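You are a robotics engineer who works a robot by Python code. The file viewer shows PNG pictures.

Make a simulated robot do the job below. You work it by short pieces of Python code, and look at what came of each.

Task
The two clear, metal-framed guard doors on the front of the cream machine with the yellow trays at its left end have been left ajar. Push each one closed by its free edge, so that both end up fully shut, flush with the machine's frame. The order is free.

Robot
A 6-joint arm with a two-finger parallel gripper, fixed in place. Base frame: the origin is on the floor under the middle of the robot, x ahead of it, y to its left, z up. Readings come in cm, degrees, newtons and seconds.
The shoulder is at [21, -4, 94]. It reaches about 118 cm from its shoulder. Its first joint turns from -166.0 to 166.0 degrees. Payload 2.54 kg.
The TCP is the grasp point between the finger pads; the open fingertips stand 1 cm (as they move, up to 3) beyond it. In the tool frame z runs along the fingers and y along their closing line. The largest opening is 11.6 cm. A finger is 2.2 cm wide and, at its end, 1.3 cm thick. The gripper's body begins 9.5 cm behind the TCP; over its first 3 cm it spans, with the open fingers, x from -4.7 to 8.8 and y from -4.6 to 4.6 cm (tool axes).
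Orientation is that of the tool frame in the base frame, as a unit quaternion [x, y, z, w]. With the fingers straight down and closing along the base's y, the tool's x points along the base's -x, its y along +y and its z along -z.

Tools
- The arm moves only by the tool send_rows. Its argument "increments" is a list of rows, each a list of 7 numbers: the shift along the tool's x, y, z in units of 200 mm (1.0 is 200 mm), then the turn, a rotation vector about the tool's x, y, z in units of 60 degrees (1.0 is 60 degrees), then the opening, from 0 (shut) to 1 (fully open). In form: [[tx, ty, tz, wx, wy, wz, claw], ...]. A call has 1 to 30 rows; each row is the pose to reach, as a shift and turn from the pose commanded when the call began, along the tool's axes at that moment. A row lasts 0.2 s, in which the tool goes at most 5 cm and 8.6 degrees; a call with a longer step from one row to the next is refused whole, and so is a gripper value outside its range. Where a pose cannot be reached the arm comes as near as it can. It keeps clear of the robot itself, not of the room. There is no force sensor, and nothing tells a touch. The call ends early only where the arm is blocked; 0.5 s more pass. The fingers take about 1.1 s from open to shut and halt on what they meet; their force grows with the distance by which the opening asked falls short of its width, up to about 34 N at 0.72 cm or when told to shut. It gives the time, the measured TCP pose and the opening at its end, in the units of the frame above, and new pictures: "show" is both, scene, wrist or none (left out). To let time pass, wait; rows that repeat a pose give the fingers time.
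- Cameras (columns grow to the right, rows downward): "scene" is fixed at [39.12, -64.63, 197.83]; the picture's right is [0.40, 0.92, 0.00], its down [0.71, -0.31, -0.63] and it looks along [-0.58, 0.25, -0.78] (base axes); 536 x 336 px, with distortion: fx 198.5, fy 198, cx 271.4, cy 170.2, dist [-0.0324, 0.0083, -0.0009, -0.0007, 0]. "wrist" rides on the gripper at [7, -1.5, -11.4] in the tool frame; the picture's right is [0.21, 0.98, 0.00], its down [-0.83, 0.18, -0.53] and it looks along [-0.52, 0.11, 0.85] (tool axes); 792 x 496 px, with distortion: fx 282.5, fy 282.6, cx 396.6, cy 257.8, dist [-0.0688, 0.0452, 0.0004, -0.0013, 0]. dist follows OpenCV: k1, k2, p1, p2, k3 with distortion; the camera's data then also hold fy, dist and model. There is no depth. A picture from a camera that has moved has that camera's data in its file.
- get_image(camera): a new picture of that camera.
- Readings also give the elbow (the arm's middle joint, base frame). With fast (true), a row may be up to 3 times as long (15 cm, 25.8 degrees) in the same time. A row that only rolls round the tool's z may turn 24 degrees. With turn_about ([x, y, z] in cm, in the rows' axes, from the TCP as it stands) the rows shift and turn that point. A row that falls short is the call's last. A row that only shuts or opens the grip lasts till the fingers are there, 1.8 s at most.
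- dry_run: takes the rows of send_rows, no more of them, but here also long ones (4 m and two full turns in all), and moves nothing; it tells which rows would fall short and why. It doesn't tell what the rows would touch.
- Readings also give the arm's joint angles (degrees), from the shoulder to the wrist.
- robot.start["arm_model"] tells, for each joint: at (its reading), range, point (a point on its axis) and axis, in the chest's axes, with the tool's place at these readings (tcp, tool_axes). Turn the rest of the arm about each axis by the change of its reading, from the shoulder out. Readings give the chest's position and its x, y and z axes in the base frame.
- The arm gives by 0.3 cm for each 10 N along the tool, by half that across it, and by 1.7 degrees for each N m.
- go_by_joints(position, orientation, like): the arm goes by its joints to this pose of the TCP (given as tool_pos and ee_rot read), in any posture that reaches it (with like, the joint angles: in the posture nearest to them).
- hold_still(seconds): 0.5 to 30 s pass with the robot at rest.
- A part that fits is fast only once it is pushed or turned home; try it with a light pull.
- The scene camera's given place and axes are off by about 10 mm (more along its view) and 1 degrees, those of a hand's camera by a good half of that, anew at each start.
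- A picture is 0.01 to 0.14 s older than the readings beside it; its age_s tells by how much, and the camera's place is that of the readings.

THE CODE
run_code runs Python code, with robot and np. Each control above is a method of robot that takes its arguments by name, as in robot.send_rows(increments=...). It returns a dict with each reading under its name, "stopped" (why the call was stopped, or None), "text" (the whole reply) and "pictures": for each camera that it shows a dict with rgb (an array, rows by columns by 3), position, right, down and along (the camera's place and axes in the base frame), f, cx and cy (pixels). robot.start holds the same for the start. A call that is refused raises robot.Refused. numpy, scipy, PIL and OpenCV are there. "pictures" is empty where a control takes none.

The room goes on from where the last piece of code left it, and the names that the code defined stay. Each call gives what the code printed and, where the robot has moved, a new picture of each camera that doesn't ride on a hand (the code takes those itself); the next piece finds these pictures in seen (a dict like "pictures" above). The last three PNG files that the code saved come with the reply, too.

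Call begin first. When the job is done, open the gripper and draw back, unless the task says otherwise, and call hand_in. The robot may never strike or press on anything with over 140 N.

Request:
begin()

```text
The code runs in /workdir/runs/start0.
t: 0.0
tool_pos: [20.16, -44.74, 143.86]
ee_rot: [0.0, 1.0, 0.001, 0.0]
opening: 11.59
joint angles: [91.2, 6.7, 0.0, 40.0, 0.0, 90.0, -91.2]
elbow: [20.87, -9.2, 138.27]
chest position: [21.0, -0.14, 93.89]
chest axes: [[1.0, 0.0, -0.0004], [0.0, 1.0, 0.0012], [0.0004, -0.0012, 1.0]]
at 0 s; pictures: scene
```

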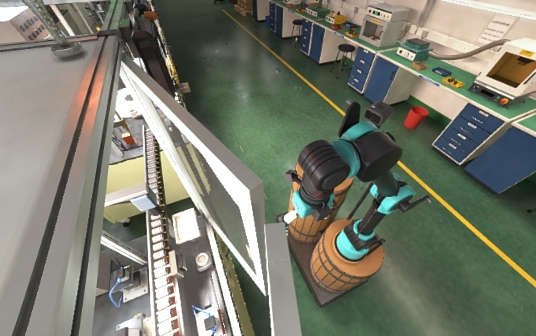

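```python
import json
from PIL import Image
s=robot.start
for k,v in s.items():
    if k!='pictures': print(k, v)
for c in ['scene','wrist']:
    r=robot.get_image(camera=c)
    p=r['pictures'][c]
    print(c,{k:v for k,v in p.items() if k!='rgb'})
    im=Image.fromarray(p['rgb']); 
    im.resize((im.width*2,im.height*2),Image.LANCZOS).save(f'{c}0.png')
```

```text
stopped None
text t: 0.0
tool_pos: [20.16, -44.74, 143.86]
ee_rot: [0.0, 1.0, 0.001, 0.0]
opening: 11.59
joint angles: [91.2, 6.7, 0.0, 40.0, 0.0, 90.0, -91.2]
elbow: [20.87, -9.2, 138.27]
chest position: [21.0, -0.14, 93.89]
chest axes: [[1.0, 0.0, -0.0004], [0.0, 1.0, 0.0012], [0.0004, -0.0012, 1.0]]
t 0.0
tool_pos [20.16, -44.74, 143.86]
ee_rot [0.0, 1.0, 0.001, 0.0]
opening 11.59
joint angles [91.2, 6.7, 0.0, 40.0, 0.0, 90.0, -91.2]
elbow [20.87, -9.2, 138.27]
chest position [21.0, -0.14, 93.89]
chest axes [[1.0, 0.0, -0.0004], [0.0, 1.0, 0.0012], [0.0004, -0.0012, 1.0]]
arm_model {'at': [91.21, 6.65, 0.0, 39.99, 0.0, 90.0, -91.21], 'range': [[-164.0, 164.0], [-52.0, 84.0], [0.0, 0.0], [28.0, 167.0], [-164.0, 164.0], [-115.0, 115.0], [-172.0, 172.0]], 'point': [[-0.03, -3.91, -15.92], [-0.04, -3.89, 0.08], [-0.08, -5.42, 13.35], [-0.17, -9.0, 44.31], [-0.72, -34.33, 74.59], [-0.93, -44.32, 74.6], [-0.93, -44.33, 68.1]], 'axis': [[0.0004, -0.0012, -1.0], [0.0, 0.0, 0.0], [0.0, 0.0, 0.0], [0.0, 0.0, 0.0], [-0.0212, -0.9998, 0.0011], [0.9998, -0.0212, 0.0004], [0.0004, -0.0012, -1.0]], 'slides': [False, False, False, False, False, False, False], 'tcp': [-0.92, -44.35, 50.1], 'tool_axes': [[-1.0, 0.0, -0.0004], [0.0, 1.0, -0.0012], [0.0004, -0.0012, -1.0]]}
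scene {'position': array([ 39.12, -64.63, 197.83]), 'right': array([0.3962, 0.9181, 0.    ]), 'down': array([ 0.7135, -0.3079, -0.6294]), 'along': array([-0.5779,  0.2494, -0.7771]), 'f': 198.5, 'cx': 271.4, 'cy': 170.2, 'fy': 198.0, 'dist': array([-0.0324,  0.0083, -0.0009, -0.0007,  0.    ]), 'model': 'radial', 'age_s': 0.055}
wrist {'position': array([ 13.  , -46.23, 155.21]), 'right': array([-0.2157,  0.9765,  0.002 ]), 'down': array([0.8262, 0.1814, 0.5333]), 'along': array([ 0.5203,  0.1167, -0.846 ]), 'f': 282.5, 'cx': 396.6, 'cy': 257.8, 'fy': 282.6, 'dist': array([-0.0688,  0.0452,  0.0004, -0.0013,  0.    ]), 'model': 'radial', 'age_s': 0.035}
at 0 s; pictures: scene0.png, wrist0.png
```

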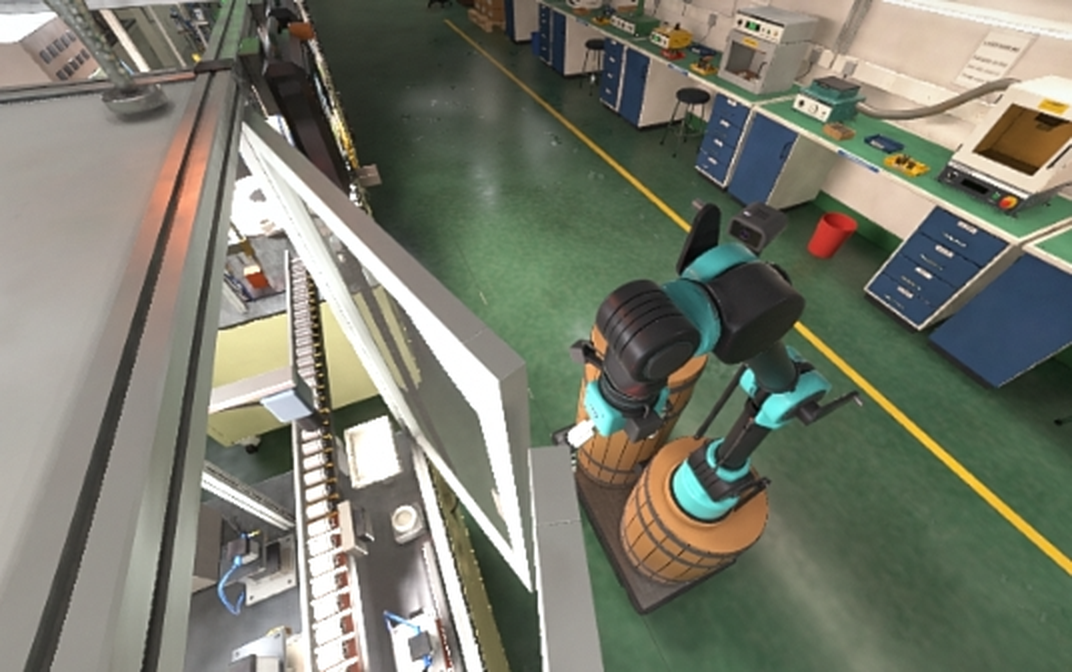

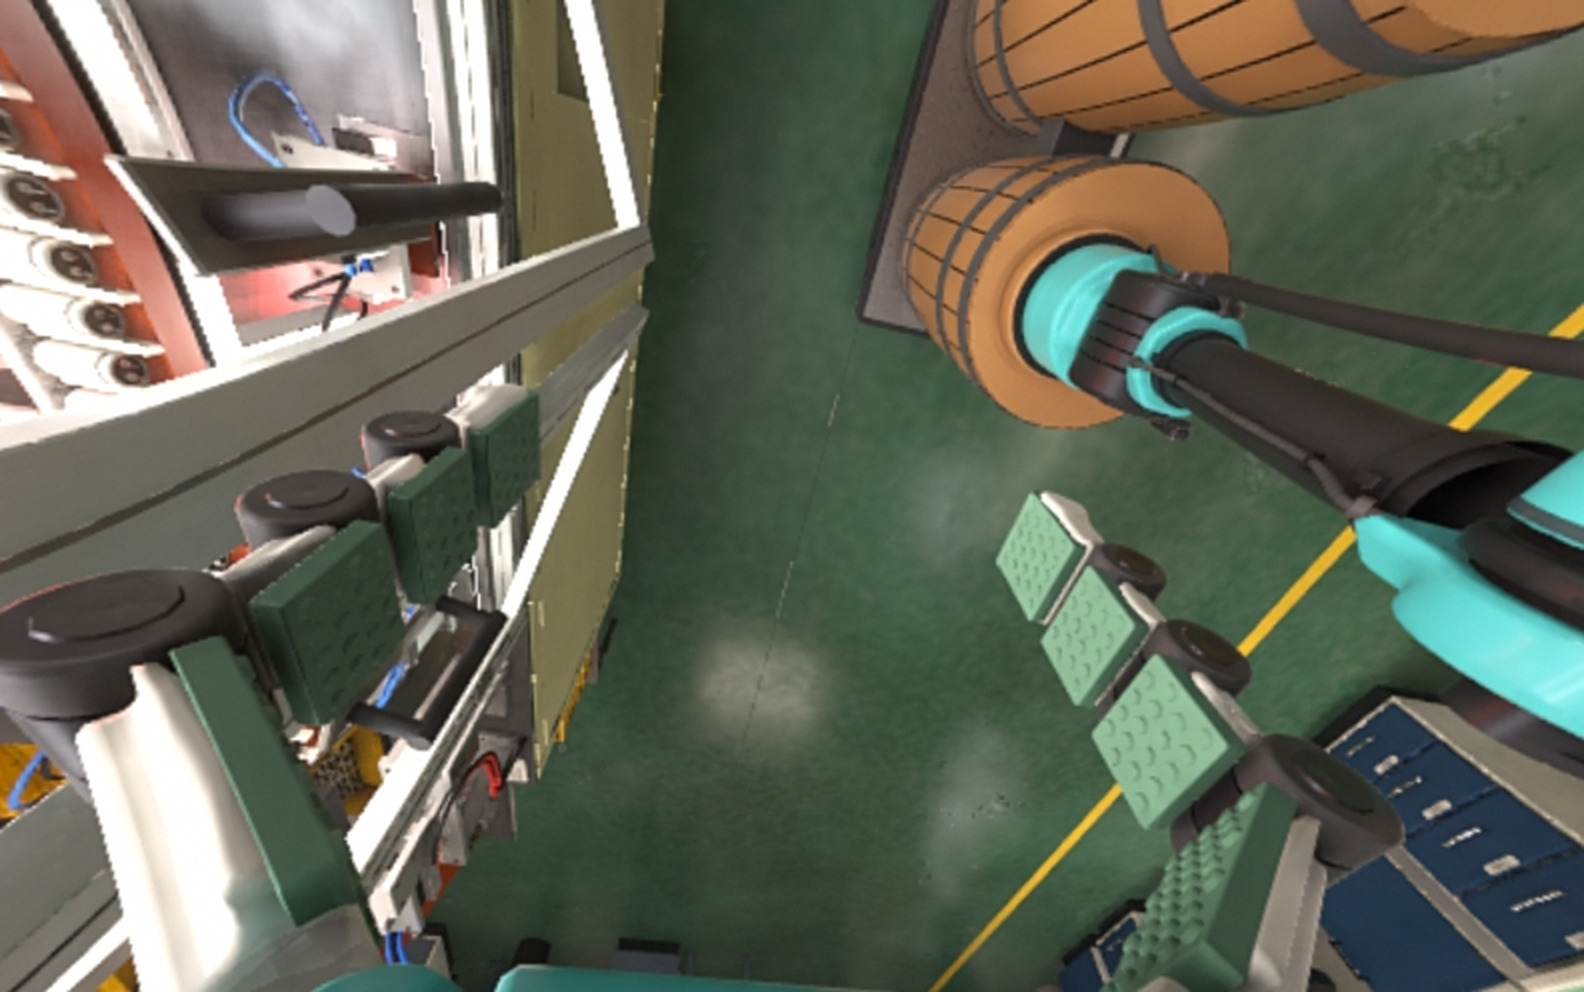

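```python
import cv2
from scipy.spatial.transform import Rotation as Rot
from PIL import ImageDraw
def KD(p):
    return np.array([[p['f'],0,p['cx']],[0,p['fy'],p['cy']],[0,0,1]]), np.array(p['dist'],float)
def ray(p,u,v):
    K,D=KD(p)
    x,y=cv2.undistortPointsIter(np.array([[[u,v]]],float),K,D,None,None,(cv2.TERM_CRITERIA_COUNT|cv2.TERM_CRITERIA_EPS,100,1e-9))[0,0]
    d=x*np.array(p['right'])+y*np.array(p['down'])+np.array(p['along'])
    return np.array(p['position'],float), d/np.linalg.norm(d)
def proj(p,X):
    K,D=KD(p)
    X=np.atleast_2d(np.array(X,float))-np.array(p['position'])
    C=np.stack([X@p['right'],X@p['down'],X@p['along']],1)
    uv,_=cv2.projectPoints(C,np.zeros(3),np.zeros(3),K,D)
    return uv[:,0]
def onz(p,u,v,z):
    o,d=ray(p,u,v); return o+d*(z-o[2])/d[2]
def tri(obs):
    A=np.zeros((3,3));b=np.zeros(3);rs=[]
    for p,u,v in obs:
        o,d=ray(p,u,v);M=np.eye(3)-np.outer(d,d);A+=M;b+=M@o;rs.append((o,M))
    X=np.linalg.solve(A,b)
    return X,[round(float(np.linalg.norm(M@(X-o))),2) for o,M in rs]
def crop(p,box,sc,name,step=20,pts=None):
    im=Image.fromarray(p['rgb']).crop(box)
    im=im.resize((im.width*sc,im.height*sc),Image.BICUBIC)
    dr=ImageDraw.Draw(im)
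    if step:
        for u in range((box[0]+step-1)//step*step,box[2],step):
            x=(u-box[0]+.5)*sc; dr.line([(x,0),(x,8)],fill=(255,255,0)); dr.text((x+2,8),str(u),fill=(255,0,255))
        for v in range((box[1]+step-1)//step*step,box[3],step):
            y=(v-box[1]+.5)*sc; dr.line([(0,y),(8,y)],fill=(255,255,0)); dr.text((10,y-4),str(v),fill=(255,0,255))
    if pts is not None:
        for u,v in pts:
            x=(u-box[0]+.5)*sc;y=(v-box[1]+.5)*sc
            dr.ellipse([x-2,y-2,x+2,y+2],outline=(255,0,0))
    im.save(name)
S0=robot.get_image(camera='scene')['pictures']['scene']
W0=robot.get_image(camera='wrist')['pictures']['wrist']
crop(S0,(80,20,340,336),4,'a.png')
crop(W0,(0,0,400,496),3,'b.png')
```

```text
at 0 s; pictures: a.png, b.png
```

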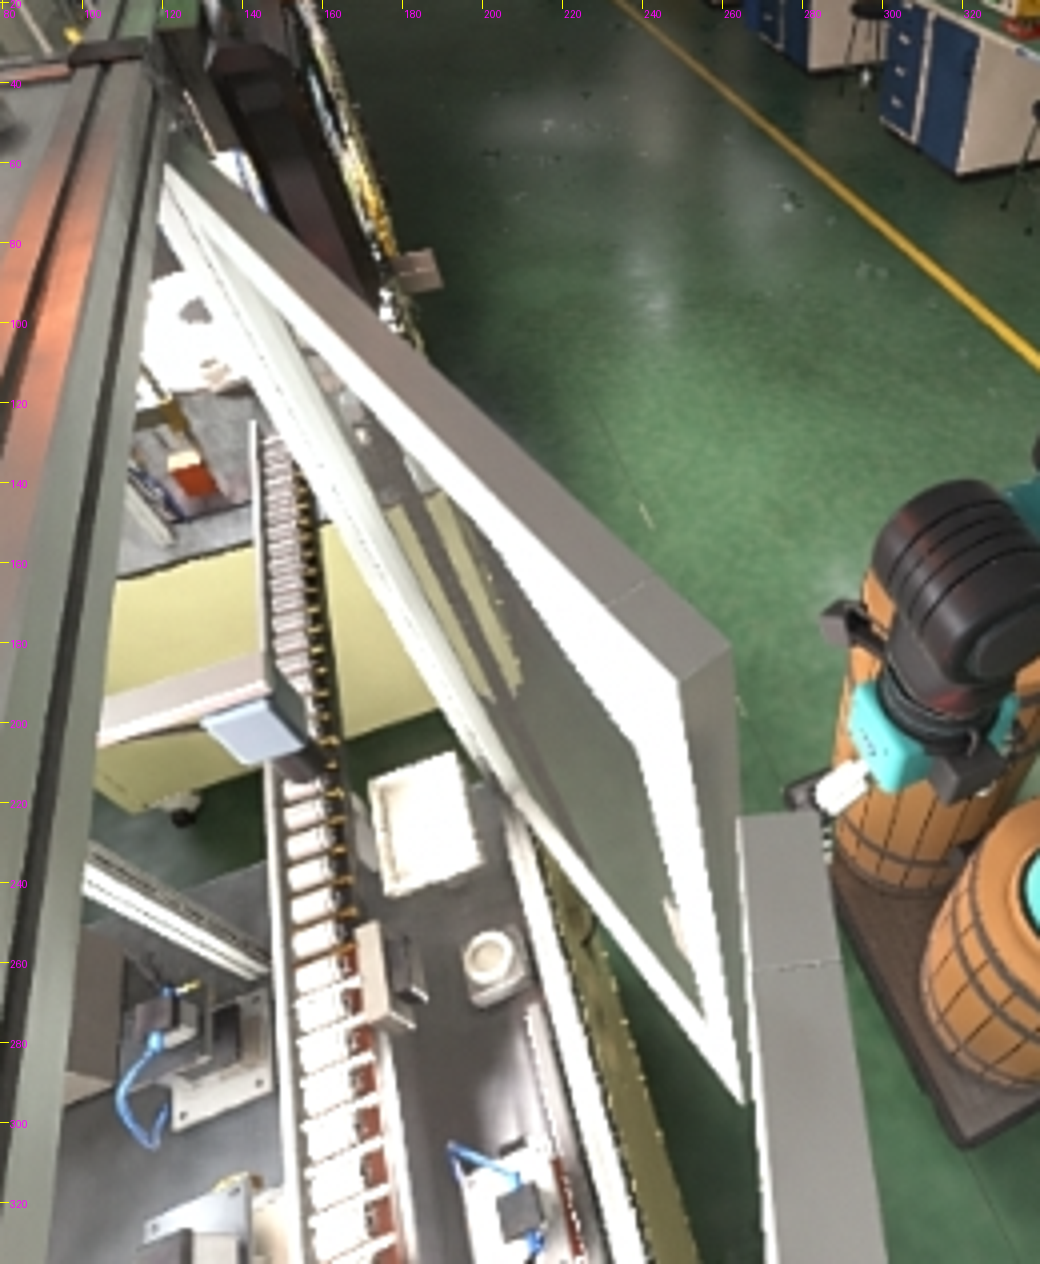

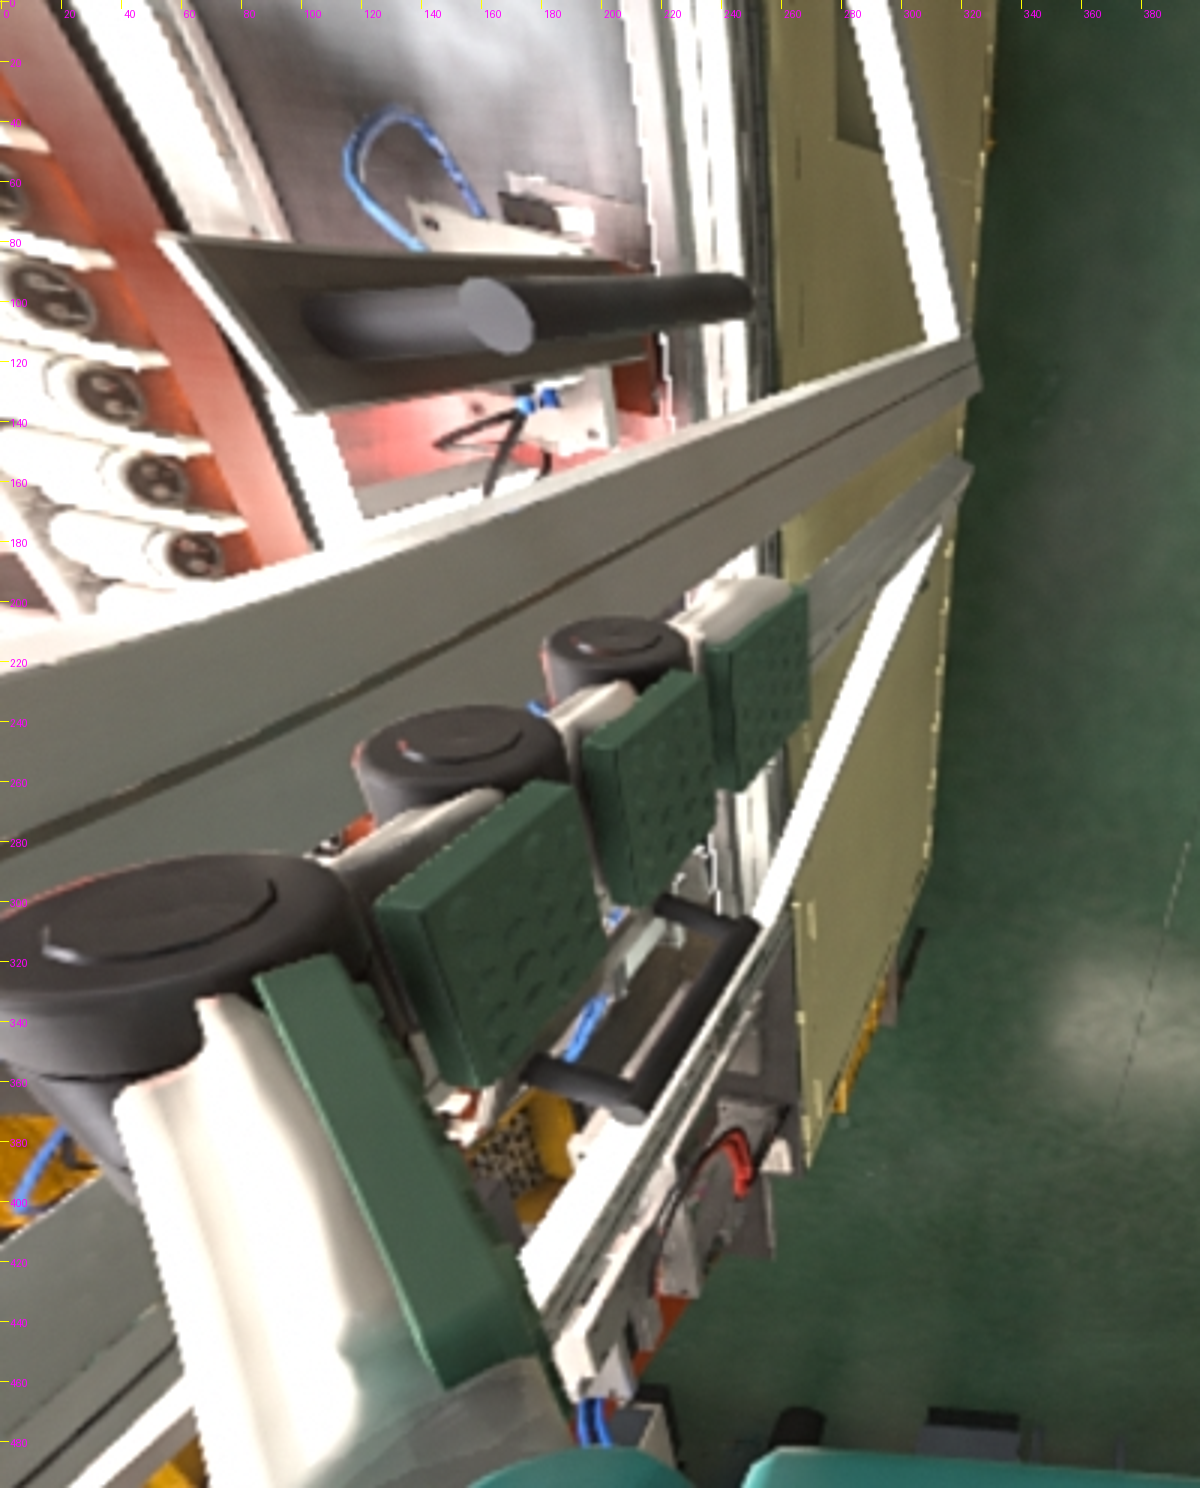

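```python
print(tri([(S0,265,296),(W0,326,130)]))
for z in (170,175,178,180,183):
    print(z,[np.round(onz(S0,u,v,z),1) for u,v in [(249,189),(261.5,181),(264,223.5),(284,222.5),(120,60),(126,56),(272,335),(301,335)]])
for z in (85,90,95,100):
    print(z,[np.round(onz(S0,u,v,z),1) for u,v in [(265,296),(208,219)]],[np.round(onz(W0,u,v,z),1) for u,v in [(326,130),(323,120),(323,112),(323,156),(320,153),(295,0),(254,306)]])
```

```text
(array([ 26.32293447, -61.88803001,  78.42074695]), [0.73, 0.73])
170 [array([ 20.7, -60.8, 170. ]), array([ 20. , -58.2, 170. ]), array([ 27.4, -60.8, 170. ]), array([ 28.4, -58. , 170. ]), array([-46.5, -83.9, 170. ]), array([-49.3, -82.1, 170. ]), array([ 39.8, -64.8, 170. ]), array([ 41. , -61.9, 170. ])]
175 [array([ 24. , -61.5, 175. ]), array([ 23.4, -59.4, 175. ]), array([ 29.5, -61.4, 175. ]), array([ 30.3, -59.2, 175. ]), array([-31.1, -80.4, 175. ]), array([-33.4, -79. , 175. ]), array([ 39.6, -64.8, 175. ]), array([ 40.7, -62.4, 175. ])]
178 [array([ 26. , -61.9, 178. ]), array([ 25.5, -60.1, 178. ]), array([ 30.7, -61.9, 178. ]), array([ 31.5, -59.9, 178. ]), array([-21.9, -78.3, 178. ]), array([-23.9, -77.1, 178. ]), array([ 39.6, -64.8, 178. ]), array([ 40.5, -62.7, 178. ])]
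180 [array([ 27.3, -62.1, 180. ]), array([ 26.8, -60.5, 180. ]), array([ 31.6, -62.1, 180. ]), array([ 32.3, -60.4, 180. ]), array([-15.7, -77. , 180. ]), array([-17.5, -75.8, 180. ]), array([ 39.5, -64.8, 180. ]), array([ 40.3, -62.9, 180. ])]
183 [array([ 29.3, -62.6, 183. ]), array([ 28.9, -61.2, 183. ]), array([ 32.9, -62.6, 183. ]), array([ 33.4, -61.1, 183. ]), array([ -6.5, -74.9, 183. ]), array([ -8. , -73.9, 183. ]), array([ 39.5, -64.7, 183. ]), array([ 40.1, -63.2, 183. ])]
85 [array([ 26.6, -62.6,  85. ]), array([-24.7, -79.3,  85. ])] [array([ 25.6, -60. ,  85. ]), array([ 23.6, -60.9,  85. ]), array([ 21.9, -61. ,  85. ]), array([ 31.6, -60.2,  85. ]), array([ 31.1, -60.9,  85. ]), array([  4. , -67.7,  85. ]), array([ 85., -79.,  85.])]
90 [array([ 27.2, -62.7,  90. ]), array([-21.9, -78.7,  90. ])] [array([ 24.7, -59. ,  90. ]), array([ 22.8, -59.8,  90. ]), array([ 21.3, -60. ,  90. ]), array([ 30.3, -59.2,  90. ]), array([ 29.8, -59.9,  90. ]), array([  4.6, -66.2,  90. ]), array([ 79.8, -76.6,  90. ])]
95 [array([ 27.7, -62.8,  95. ]), array([-19.1, -78. ,  95. ])] [array([ 23.8, -58. ,  95. ]), array([ 22.1, -58.8,  95. ]), array([ 20.7, -58.9,  95. ]), array([ 29. , -58.2,  95. ]), array([ 28.5, -58.8,  95. ]), array([  5.3, -64.6,  95. ]), array([ 74.7, -74.3,  95. ])]
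100 [array([ 28.3, -62.9, 100. ]), array([-16.3, -77.4, 100. ])] [array([ 22.9, -57.1, 100. ]), array([ 21.3, -57.7, 100. ]), array([ 20. , -57.9, 100. ]), array([ 27.6, -57.2, 100. ]), array([ 27.2, -57.8, 100. ]), array([  5.9, -63.1, 100. ]), array([ 69.6, -72. , 100. ])]
at 0 s; pictures: none, as the robot has not moved
```

```python
cmd={'p':np.array(robot.start['tool_pos'],float),'R':Rot.from_quat(robot.start['ee_rot']),'g':1.0}
def mkrows(p,R,g=None,step=3.0,astep=6.0,start=None):
    p0,R0=(cmd['p'],cmd['R']) if start is None else start
    g=cmd['g'] if g is None else g
    d=R0.inv().apply(np.array(p,float)-p0); w=(R0.inv()*R).as_rotvec(degrees=True)
    n=int(max(1,np.ceil(np.linalg.norm(d)/step),np.ceil(np.linalg.norm(w)/astep)))
    return [list(map(float,np.r_[d*k/n/20,w*k/n/60,g])) for k in range(1,n+1)]
def show(r):
    print({k:r.get(k) for k in ['t','tool_pos','ee_rot','opening','joint angles','elbow','stopped']})
def move(p,R=None,g=None,step=3.0,astep=6.0,pic='wrist',quiet=False):
    R=cmd['R'] if R is None else R
    rows=mkrows(p,R,g,step,astep)
    assert len(rows)<=30,len(rows)
    r=robot.send_rows(increments=rows,show=pic)
    if r['stopped']:
        print('STOPPED',r['text'])
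        cmd['p']=np.array(r['tool_pos'],float);cmd['R']=Rot.from_quat(r['ee_rot'])
    else:
        cmd['p']=np.array(p,float);cmd['R']=R
    if g is not None: cmd['g']=g
    if not quiet: show(r)
    return r
def dry(p,R):
    r=robot.dry_run(increments=mkrows(p,R)); print(r['text'])
def Rtool(z,x):
    z=np.array(z,float);z/=np.linalg.norm(z);x=np.array(x,float);x-=z*(x@z);x/=np.linalg.norm(x)
    return Rot.from_matrix(np.stack([x,np.cross(z,x),z],1))
RH=Rtool([0,-1,0],[-1,0,0])
dry([20,-40,135],RH)
dry([20,-35,140],RH)
dry([20,-30,145],RH)
```

```text
every row is in reach
would fall short: row 16 (row 16: joint 2 at its end (1 is at the shoulder); short by 1.0 cm and 7.0 degrees; no clear posture reaches the last pose from here; it does with the tool turned by [11.0, 0.0, -11.0] degrees about the base axes)
would fall short: row 15, 16 (row 15: joint 2 at its end (1 is at the shoulder); short by 0.6 cm and 3.0 degrees; no clear posture reaches the last pose from here; it does with the tool turned by [15.0, 0.0, 0.0] degrees about the base axes)
at 0 s; pictures: scene
```

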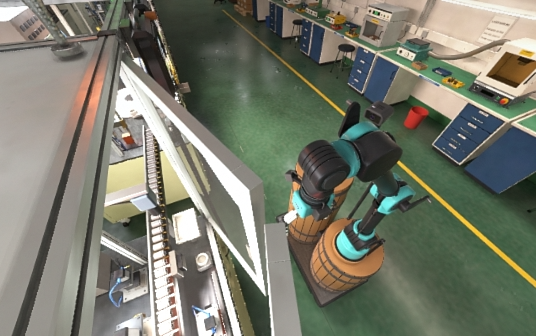

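```python
r=move([20,-41,135],RH)
W1=r['pictures']['wrist']
print({k:v for k,v in W1.items() if k!='rgb'})
crop(W1,(0,0,792,496),2,'a.png',step=40)
```

```text
{'t': 3.8, 'tool_pos': [20.26, -40.94, 135.09], 'ee_rot': [0.007, 0.712, -0.703, -0.006], 'opening': 11.59, 'joint angles': [91.7, -51.3, 0.0, 70.0, 43.9, 1.0, -133.8], 'elbow': [22.19, 30.84, 121.67], 'stopped': None}
{'position': array([ 13.39, -29.27, 136.6 ]), 'right': array([-0.2149,  0.0142, -0.9766]), 'down': array([ 0.8349,  0.5215, -0.1763]), 'along': array([ 0.5067, -0.8531, -0.1239]), 'f': 282.5, 'cx': 396.6, 'cy': 257.8, 'fy': 282.6, 'dist': array([-0.0688,  0.0452,  0.0004, -0.0013,  0.    ]), 'model': 'radial', 'age_s': 0.052}
at 4 s; pictures: scene, a.png
```

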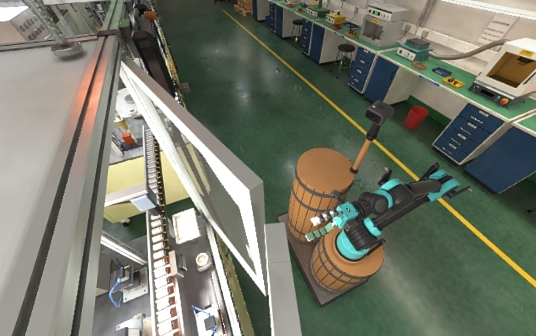

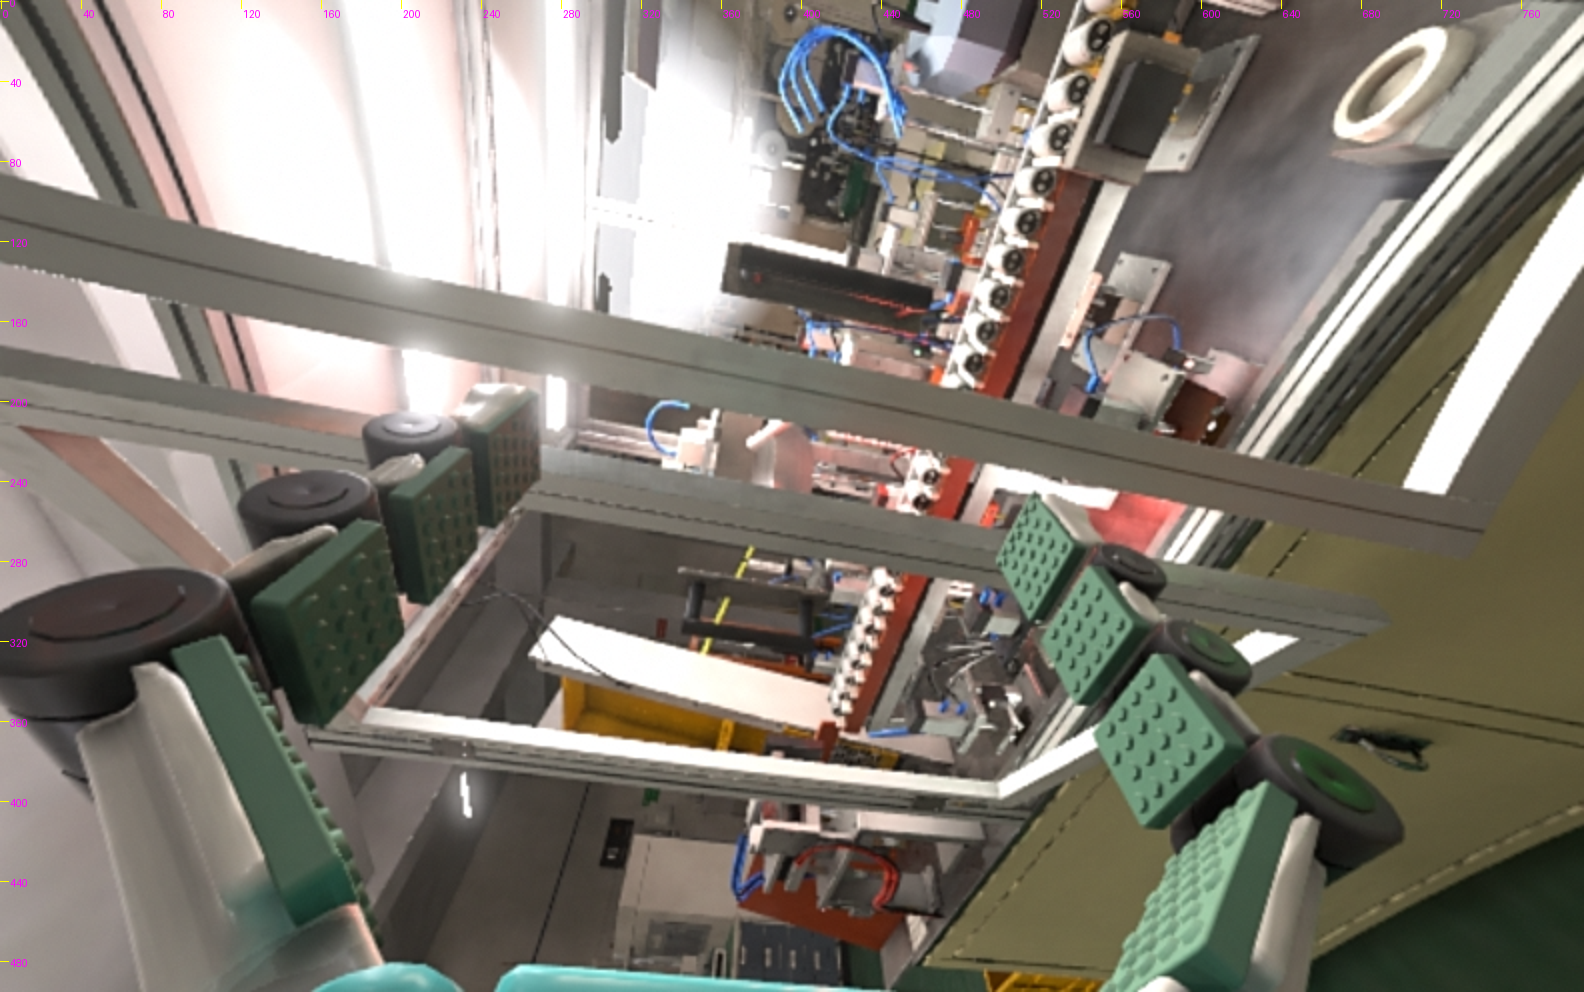

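```python
def Rdir(yaw,pitch,roll=0):
    # yaw: deg toward +x from -y ; pitch: deg downward
    z=np.array([np.sin(np.radians(yaw))*np.cos(np.radians(pitch)),-np.cos(np.radians(yaw))*np.cos(np.radians(pitch)),-np.sin(np.radians(pitch))])
    x=np.array([-np.cos(np.radians(yaw)),-np.sin(np.radians(yaw)),0])
    return Rtool(z,x)*Rot.from_euler('z',roll,degrees=True)
def virt(p,name,look=(0,-1,0),f=450,size=(1400,1300)):
    a=np.array(look,float);a/=np.linalg.norm(a);rt=np.cross(a,[0,0,1]);rt/=np.linalg.norm(rt);dn=np.cross(a,rt)
    W,H=size
    uu,vv=np.meshgrid(np.arange(W),np.arange(H))
    d=((uu-W/2)/f)[...,None]*rt+((vv-H/2)/f)[...,None]*dn+a
    Z=d@p['along'];x=(d@p['right'])/Z;y=(d@p['down'])/Z
    k1,k2,p1,p2,k3=p['dist'];r2=x*x+y*y;s=1+k1*r2+k2*r2*r2
    mx=(x*s+2*p1*x*y+p2*(r2+2*x*x))*p['f']+p['cx'];my=(y*s+p1*(r2+2*y*y)+2*p2*x*y)*p['fy']+p['cy']
    mx[Z<=0.05]=-10
    im=cv2.remap(p['rgb'],mx.astype('f4'),my.astype('f4'),cv2.INTER_CUBIC)
    Image.fromarray(im).save(name)
    return dict(rgb=im,position=p['position'],right=rt,down=dn,along=a,f=f,fy=f,cx=W/2,cy=H/2,dist=np.zeros(5))
dry([0,-40,130],Rdir(-50,15))
V1=virt(W1,'a.png',look=(0.4,-1,0))
```

```text
would fall short: row 1, 2, 3, 4, 5, 6, 7, 8, 9 (row 1: joint 2 at its end (1 is at the shoulder); short by 2.1 cm and 5.0 degrees; another posture of the arm reaches the last pose)
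at 4 s; pictures: scene, a.png
```

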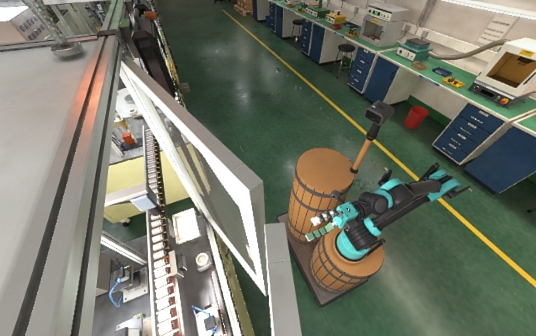

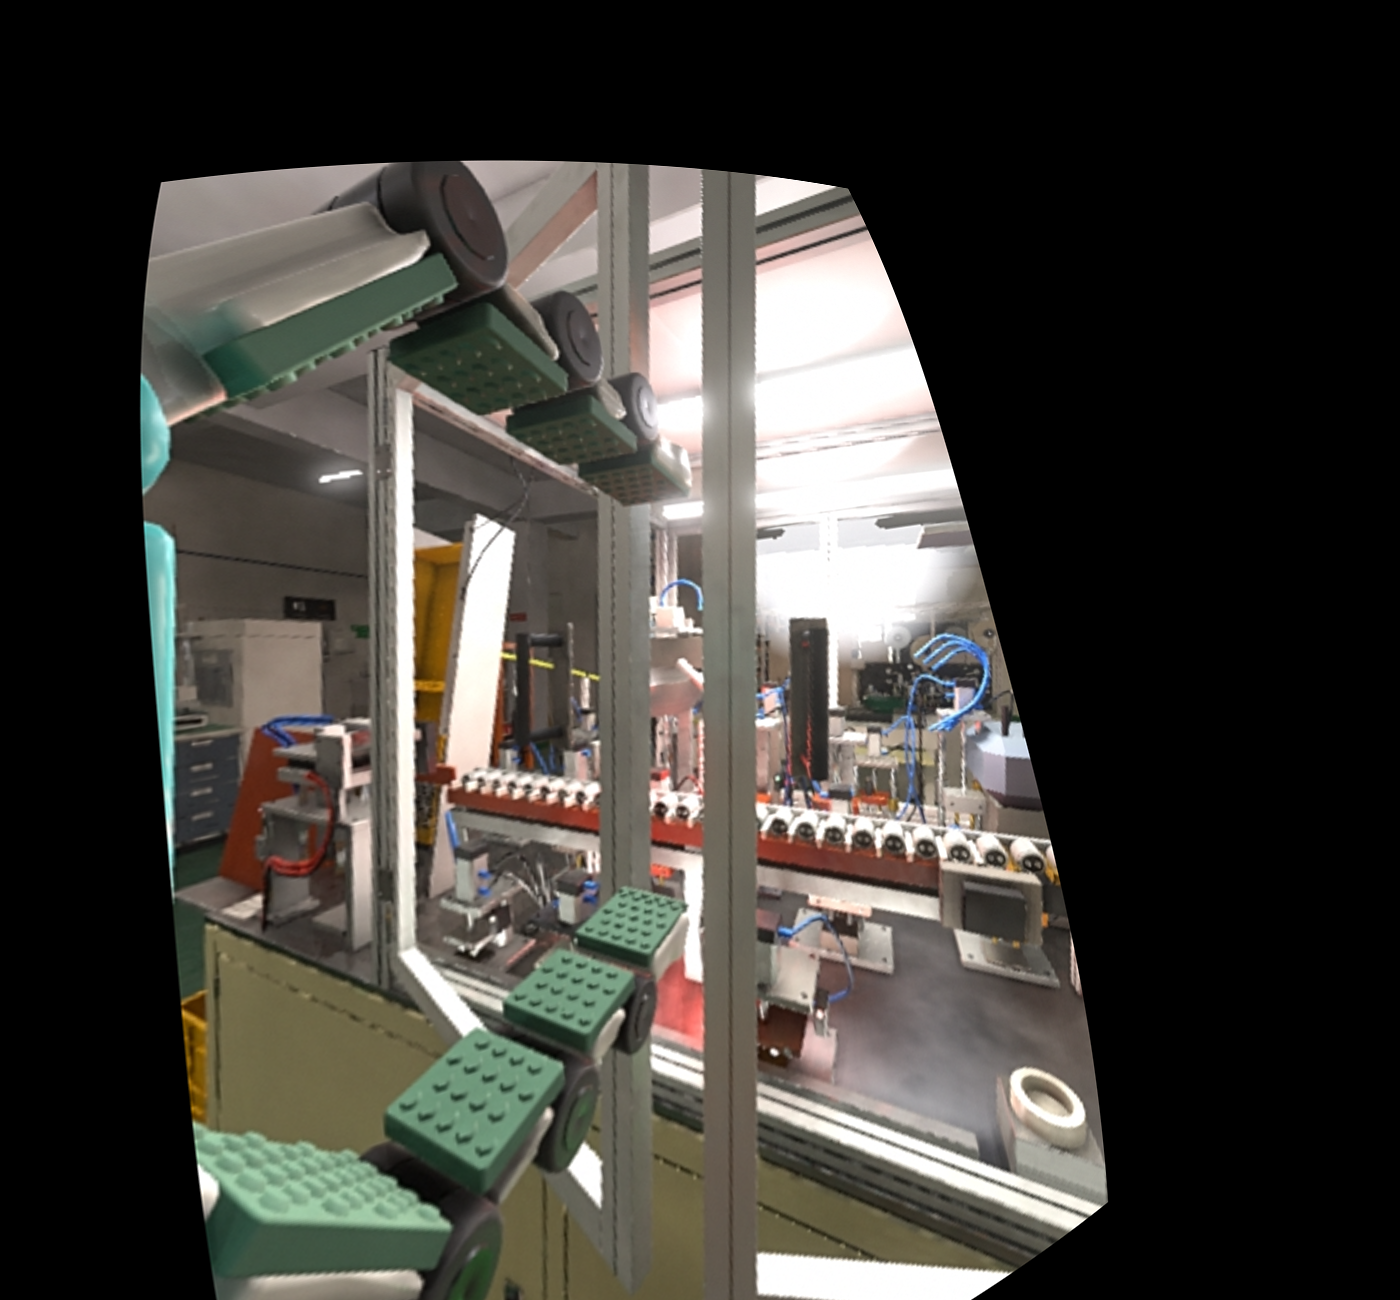

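```python
from scipy.optimize import least_squares
am=robot.start['arm_model']
AX=np.array(am['axis'],float);AX[1]=AX[3]=AX[5];PT=np.array(am['point'],float);AT=np.array(am['at']);RG=np.array(am['range'])
CP=np.array(robot.start['chest position']);CA=np.array(robot.start['chest axes']).T
def fk(q):
    T=np.eye(4);pts=[]
    for i in range(7):
        pts.append(CP+CA@(T@np.r_[PT[i],1])[:3])
        if i==2: continue
        R=Rot.from_rotvec(AX[i]/np.linalg.norm(AX[i])*np.radians(q[i]-AT[i])).as_matrix()
        M=np.eye(4);M[:3,:3]=R;M[:3,3]=PT[i]-R@PT[i];T=T@M
    p=CP+CA@(T@np.r_[am['tcp'],1])[:3];R=CA@T[:3,:3]@np.array(am['tool_axes']).T
    return p,Rot.from_matrix(R),np.array(pts)
def ik(p,R,q0):
    idx=[0,1,3,4,5,6]
    def f(x):
        q=np.zeros(7);q[idx]=x;pp,RR,_=fk(q)
        return np.r_[pp-p,(RR.inv()*R).as_rotvec()*30]
    s=least_squares(f,np.array(q0,float)[idx]);q=np.zeros(7);q[idx]=s.x
    return q,s.cost
q=r['joint angles'];pp,RR,pts=fk(q);print(pp,RR.as_quat(),pts[3])
for P,R in [([0,-45,125],Rdir(-45,25)),([5,-45,125],Rdir(-45,30)),([20,-45,125],Rdir(0,25)),([22,-58,125],Rdir(0,20)),([25,-82,125],Rdir(0,20)),([25,-82,125],Rdir(0,0)),([22,-58,125],Rdir(0,0)),([22,-58,140],Rdir(0,0)),([25,-82,140],Rdir(0,0)),([22,-58,110],Rdir(0,0)),([25,-82,110],Rdir(0,0))]:
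    qq,c=ik(np.array(P,float),R,[91,-20,0,70,0,30,-91]);print(P,np.round(qq),round(c,3),np.round(fk(qq)[2][3]))
```

```text
[ 21.13173476  -8.14905396 176.30746839] [-0.00300546 -0.52087596  0.85358081  0.00888803] [ 21.99035935  30.69771545 121.81035709]
[0, -45, 125] [ 102.  -28.    0.  112. -105.   31.   33.] 0.0 [ 25.  16. 133.]
[5, -45, 125] [ 92. -27.   0. 110. -87.  36.  21.] 0.0 [ 22.  16. 134.]
[20, -45, 125] [ 93. -38.   0. 117. -19.  -8. -73.] 0.0 [ 22.  23. 129.]
[22, -58, 125] [ 88. -20.   0. 110.   5. -23. -94.] 0.0 [ 20.  11. 136.]
[25, -82, 125] [ 86.  11.   0.  81.   9. -26. -97.] 0.0 [ 22. -13. 138.]
[25, -82, 125] [ 86.  11.   0.  91.   5. -56. -93.] 0.0 [ 22. -13. 138.]
[22, -58, 125] [ 88. -21.   0. 121.   3. -54. -91.] 0.0 [ 20.  12. 136.]
[22, -58, 140] [ 88. -22.   0. 103.   4. -35. -93.] 0.0 [ 20.  13. 135.]
[25, -82, 140] [ 86.   9.   0.  75.   7. -38. -96.] 0.0 [ 21. -11. 138.]
[22, -58, 110] [ 88. -10.   0. 134.   2. -77. -90.] 0.0 [ 21.   4. 138.]
[25, -82, 110] [ 86.  20.   0. 101.   4. -74. -91.] 0.0 [ 22. -19. 136.]
at 4 s; pictures: none, as the robot has not moved
```

```python
def fk(q):
    def rot(i,a):
        R=Rot.from_rotvec(AX[i]/np.linalg.norm(AX[i])*np.radians(a)).as_matrix()
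        M=np.eye(4);M[:3,:3]=R;M[:3,3]=PT[i]-R@PT[i];return M
    T1=rot(0,q[0]-AT[0])
    e=PT[1]+rot(1,q[1]-AT[1])[:3,:3]@(PT[3]-PT[1])
    w=e+rot(3,q[3]-AT[3])[:3,:3]@(PT[4]-PT[3])
    M=np.eye(4);M[:3,3]=w-PT[4]
    T=T1@M@rot(4,q[4]-AT[4])@rot(5,q[5]-AT[5])@rot(6,q[6]-AT[6])
    p=CP+CA@(T@np.r_[am['tcp'],1])[:3];R=CA@T[:3,:3]@np.array(am['tool_axes']).T
    return p,Rot.from_matrix(R),CP+CA@(T1@np.r_[e,1])[:3]
q=r['joint angles'];pp,RR,e=fk(q);print(pp,RR.as_quat(),e)
for P,R in [([0,-45,125],Rdir(-45,25)),([5,-45,125],Rdir(-45,30)),([20,-45,125],Rdir(0,25)),([22,-58,125],Rdir(0,20)),([25,-82,125],Rdir(0,20)),([35,-82,125],Rdir(0,20)),([35,-58,125],Rdir(0,20)),([20,-42,125],Rdir(0,25,90)),([20,-42,125],Rdir(0,25,-60)),([20,-42,125],Rdir(0,25,180))]:
    qq,c=ik(np.array(P,float),R,[91,-20,0,70,0,30,-91]);print(P,np.round(qq),round(c,3),np.round(fk(qq)[2]))
dry([20,-44,125],Rdir(0,25))
```

```text
[ 20.15690704 -40.86803502 135.00457332] [ 0.00690528  0.71150844 -0.70262119 -0.00561477] [ 21.99035935  30.69771545 121.81035709]
[0, -45, 125] [102. -32.   0.  85. -50.  41. -33.] 0.0 [ 26.  19. 132.]
[5, -45, 125] [ 92. -31.   0.  82. -50.  51. -28.] 0.0 [ 22.  19. 132.]
[20, -45, 125] [ 93. -42.   0.  78.   6.  25. -97.] 0.0 [ 22.  26. 127.]
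[22, -58, 125] [ 88. -25.   0.  92.  -5.  20. -84.] 0.0 [ 20.  14. 134.]
[25, -82, 125] [ 86.   8.   0.  97. -11.  20. -78.] 0.0 [ 21. -10. 138.]
[35, -82, 125] [ 76.  10.   0.  97. -34.  24. -53.] 0.0 [ 23. -11. 138.]
[35, -58, 125] [ 66. -20.   0.  93. -49.  31. -37.] 0.0 [ 15.  10. 136.]
[20, -42, 125] [ 93. -46.   0.  74.   7.  25.  -8.] 0.0 [ 23.  28. 125.]
[20, -42, 125] [  93.  -46.    0.   74.    7.   25. -158.] 0.0 [ 23.  28. 125.]
[20, -42, 125] [  93.  -46.    0.   74.    7.   25. -278.] 0.0 [ 23.  28. 125.]
every row is in reach
at 4 s; pictures: scene
```

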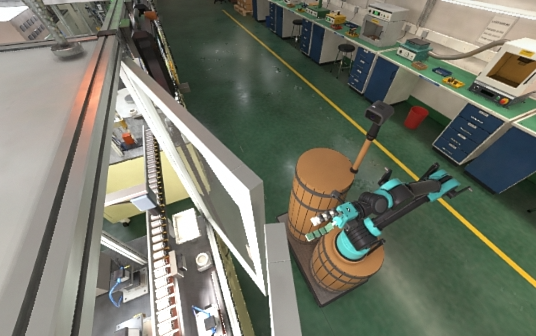

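```python
r=move([20,-45,125],Rdir(0,25));W2=r['pictures']['wrist']
r=move([5,-45,125],Rdir(-45,25));W3=r['pictures']['wrist']
crop(W2,(0,0,792,496),2,'a.png',step=40)
crop(W3,(0,0,792,496),2,'b.png',step=40)
```

```text
{'t': 6.2, 'tool_pos': [20.03, -44.79, 125.06], 'ee_rot': [0.007, 0.846, -0.532, -0.006], 'opening': 11.59, 'joint angles': [91.7, -42.0, 0.0, 77.3, 1.3, 25.6, -91.6], 'elbow': [21.83, 25.67, 127.2], 'stopped': None}
{'t': 8.2, 'tool_pos': [5.01, -44.49, 125.22], 'ee_rot': [0.328, 0.779, -0.492, -0.211], 'opening': 11.59, 'joint angles': [89.9, -32.8, 0.0, 83.8, -56.8, 51.3, -22.7], 'elbow': [21.15, 19.95, 131.19], 'stopped': None}
at 8 s; pictures: scene, a.png, b.png
```

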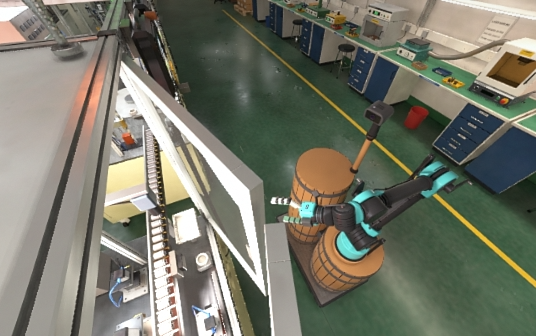

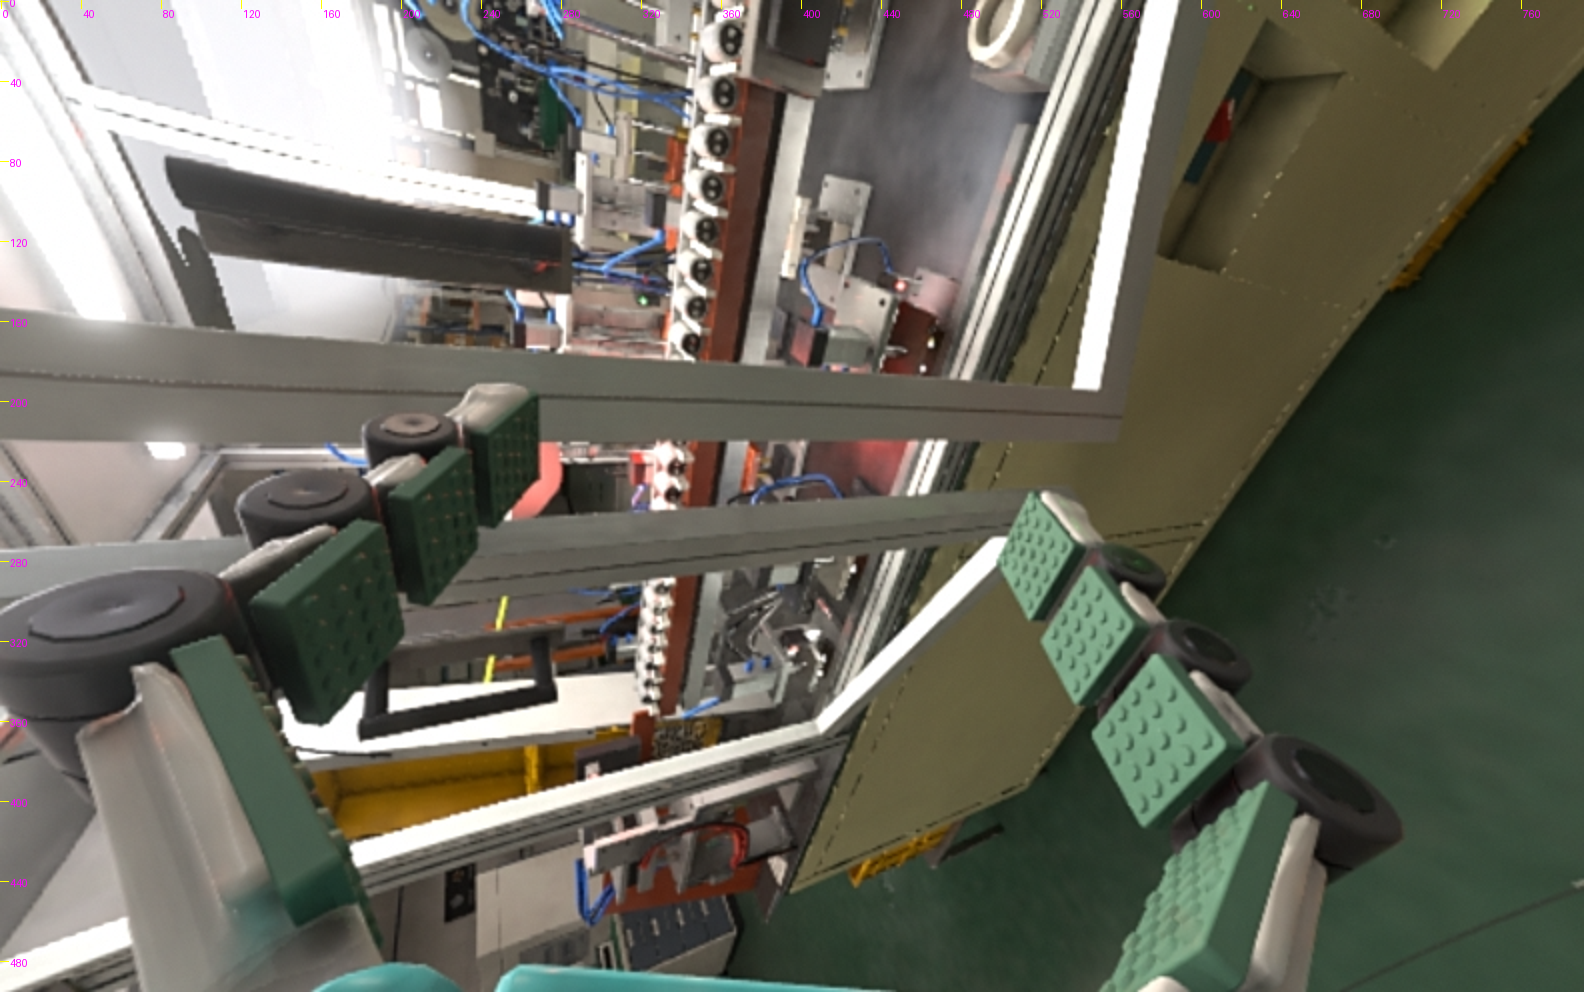

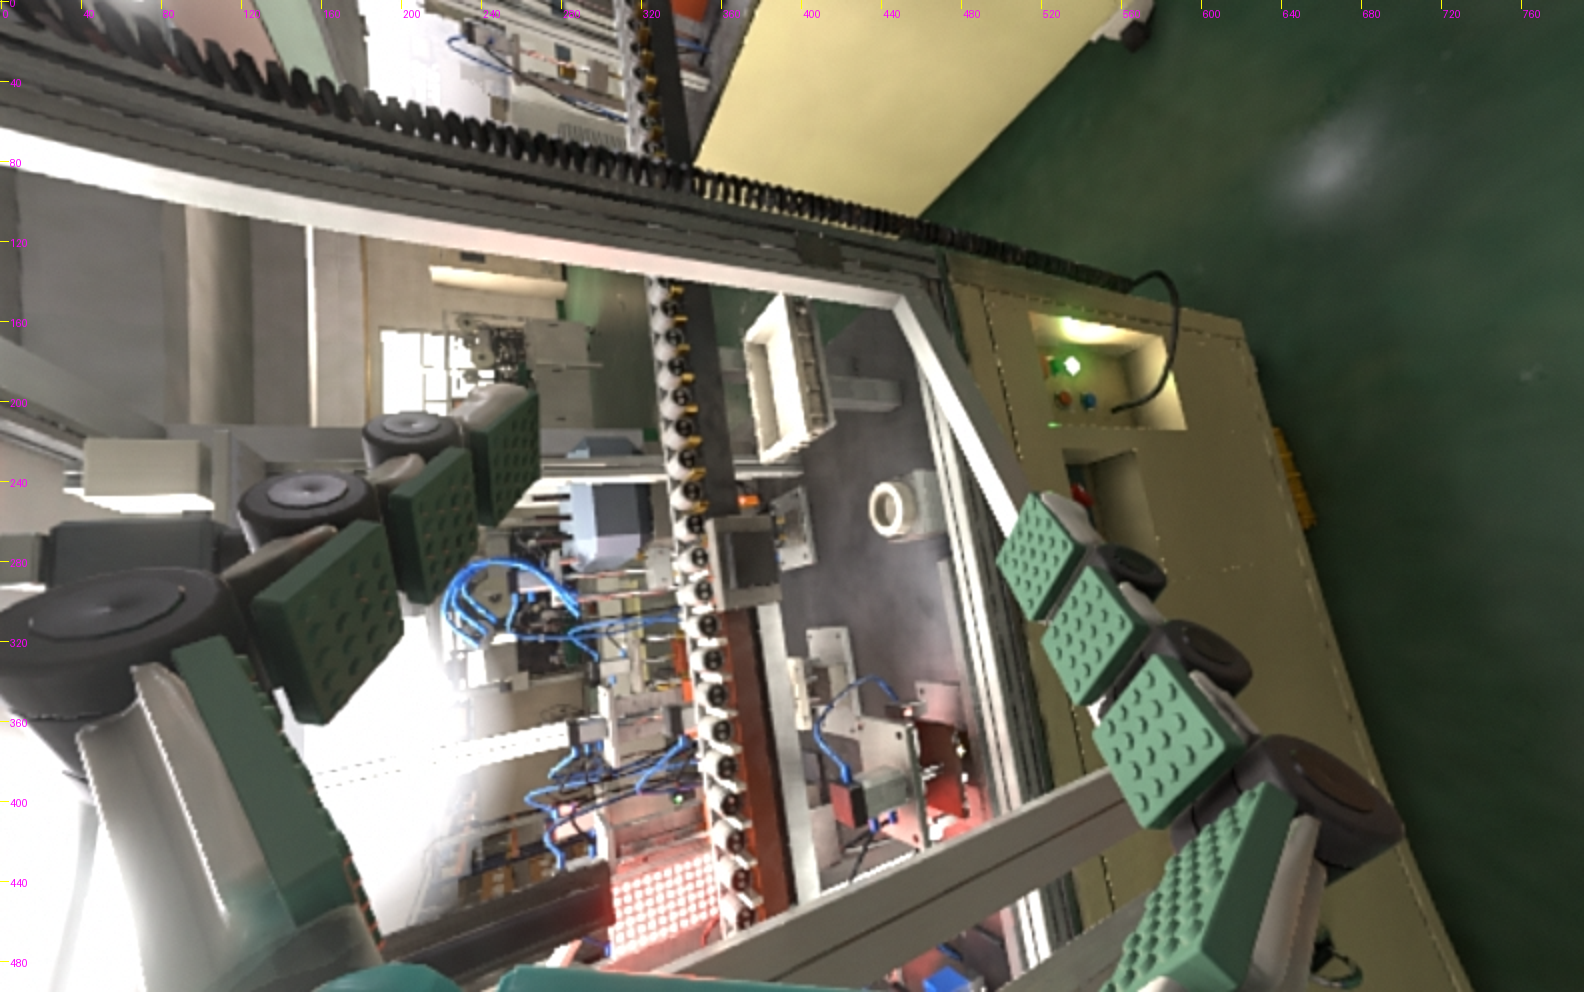

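```python
def tri2(obs):
    A=np.zeros((2,2));b=np.zeros(2);rs=[]
    for p,u,v in obs:
        o,d=ray(p,u,v);n=np.array([-d[1],d[0]]);n/=np.linalg.norm(n);A+=np.outer(n,n);b+=n*(n@o[:2]);rs.append((o,n))
    X=np.linalg.solve(A,b);return np.round(X,2),[round(float(n@(X-o[:2])),2) for o,n in rs]
print('D1 groove',tri2([(W1,400,207),(W2,400,201),(W3,440,455),(W0,200,199)]))
print('D1 groove bottom',tri([(W1,742,266),(W2,561,208.5),(W0,323,121)]))
print('D1 glass edge',tri2([(W1,400,187),(W2,400,184),(W3,440,437)]))
print('D1 inner bottom corner',tri([(W1,722,247),(W2,550,194.5),(W0,319,112)]))
print('D2 groove',tri2([(W1,400,265),(W2,400,275)]))
print('D2 hinge-side inner corner',tri([(W1,499,398),(W2,412,366),(W0,254,309)]))
print('D1 hinge-side inner corner',tri([(W3,452,148),(S0,208,219)]))
crop(W1,(560,200,792,380),6,'a.png',step=10)
crop(W2,(380,160,600,400),5,'b.png',step=10)
crop(W3,(360,80,560,280),6,'c.png',step=10)
```

```text
D1 groove (array([ 24.31, -60.63]), [-0.74, 0.65, 0.32, -0.24])
D1 groove bottom (array([ 23.67313691, -60.70065286,  85.69633268]), [0.08, 0.07, 0.01])
D1 glass edge (array([ 22.45, -61.2 ]), [-0.46, 0.53, -0.08])
D1 inner bottom corner (array([ 21.49705989, -60.65502704,  90.50639392]), [0.06, 0.05, 0.1])
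D2 groove (array([ 29.76, -55.42]), [0.0, -0.0])
D2 hinge-side inner corner (array([ 82.11719556, -76.62414725,  89.62066424]), [0.39, 0.4, 0.55])
D1 hinge-side inner corner (array([-25.05139411, -78.89754479,  87.05482054]), [1.3, 1.3])
at 8 s; pictures: a.png, b.png, c.png
```

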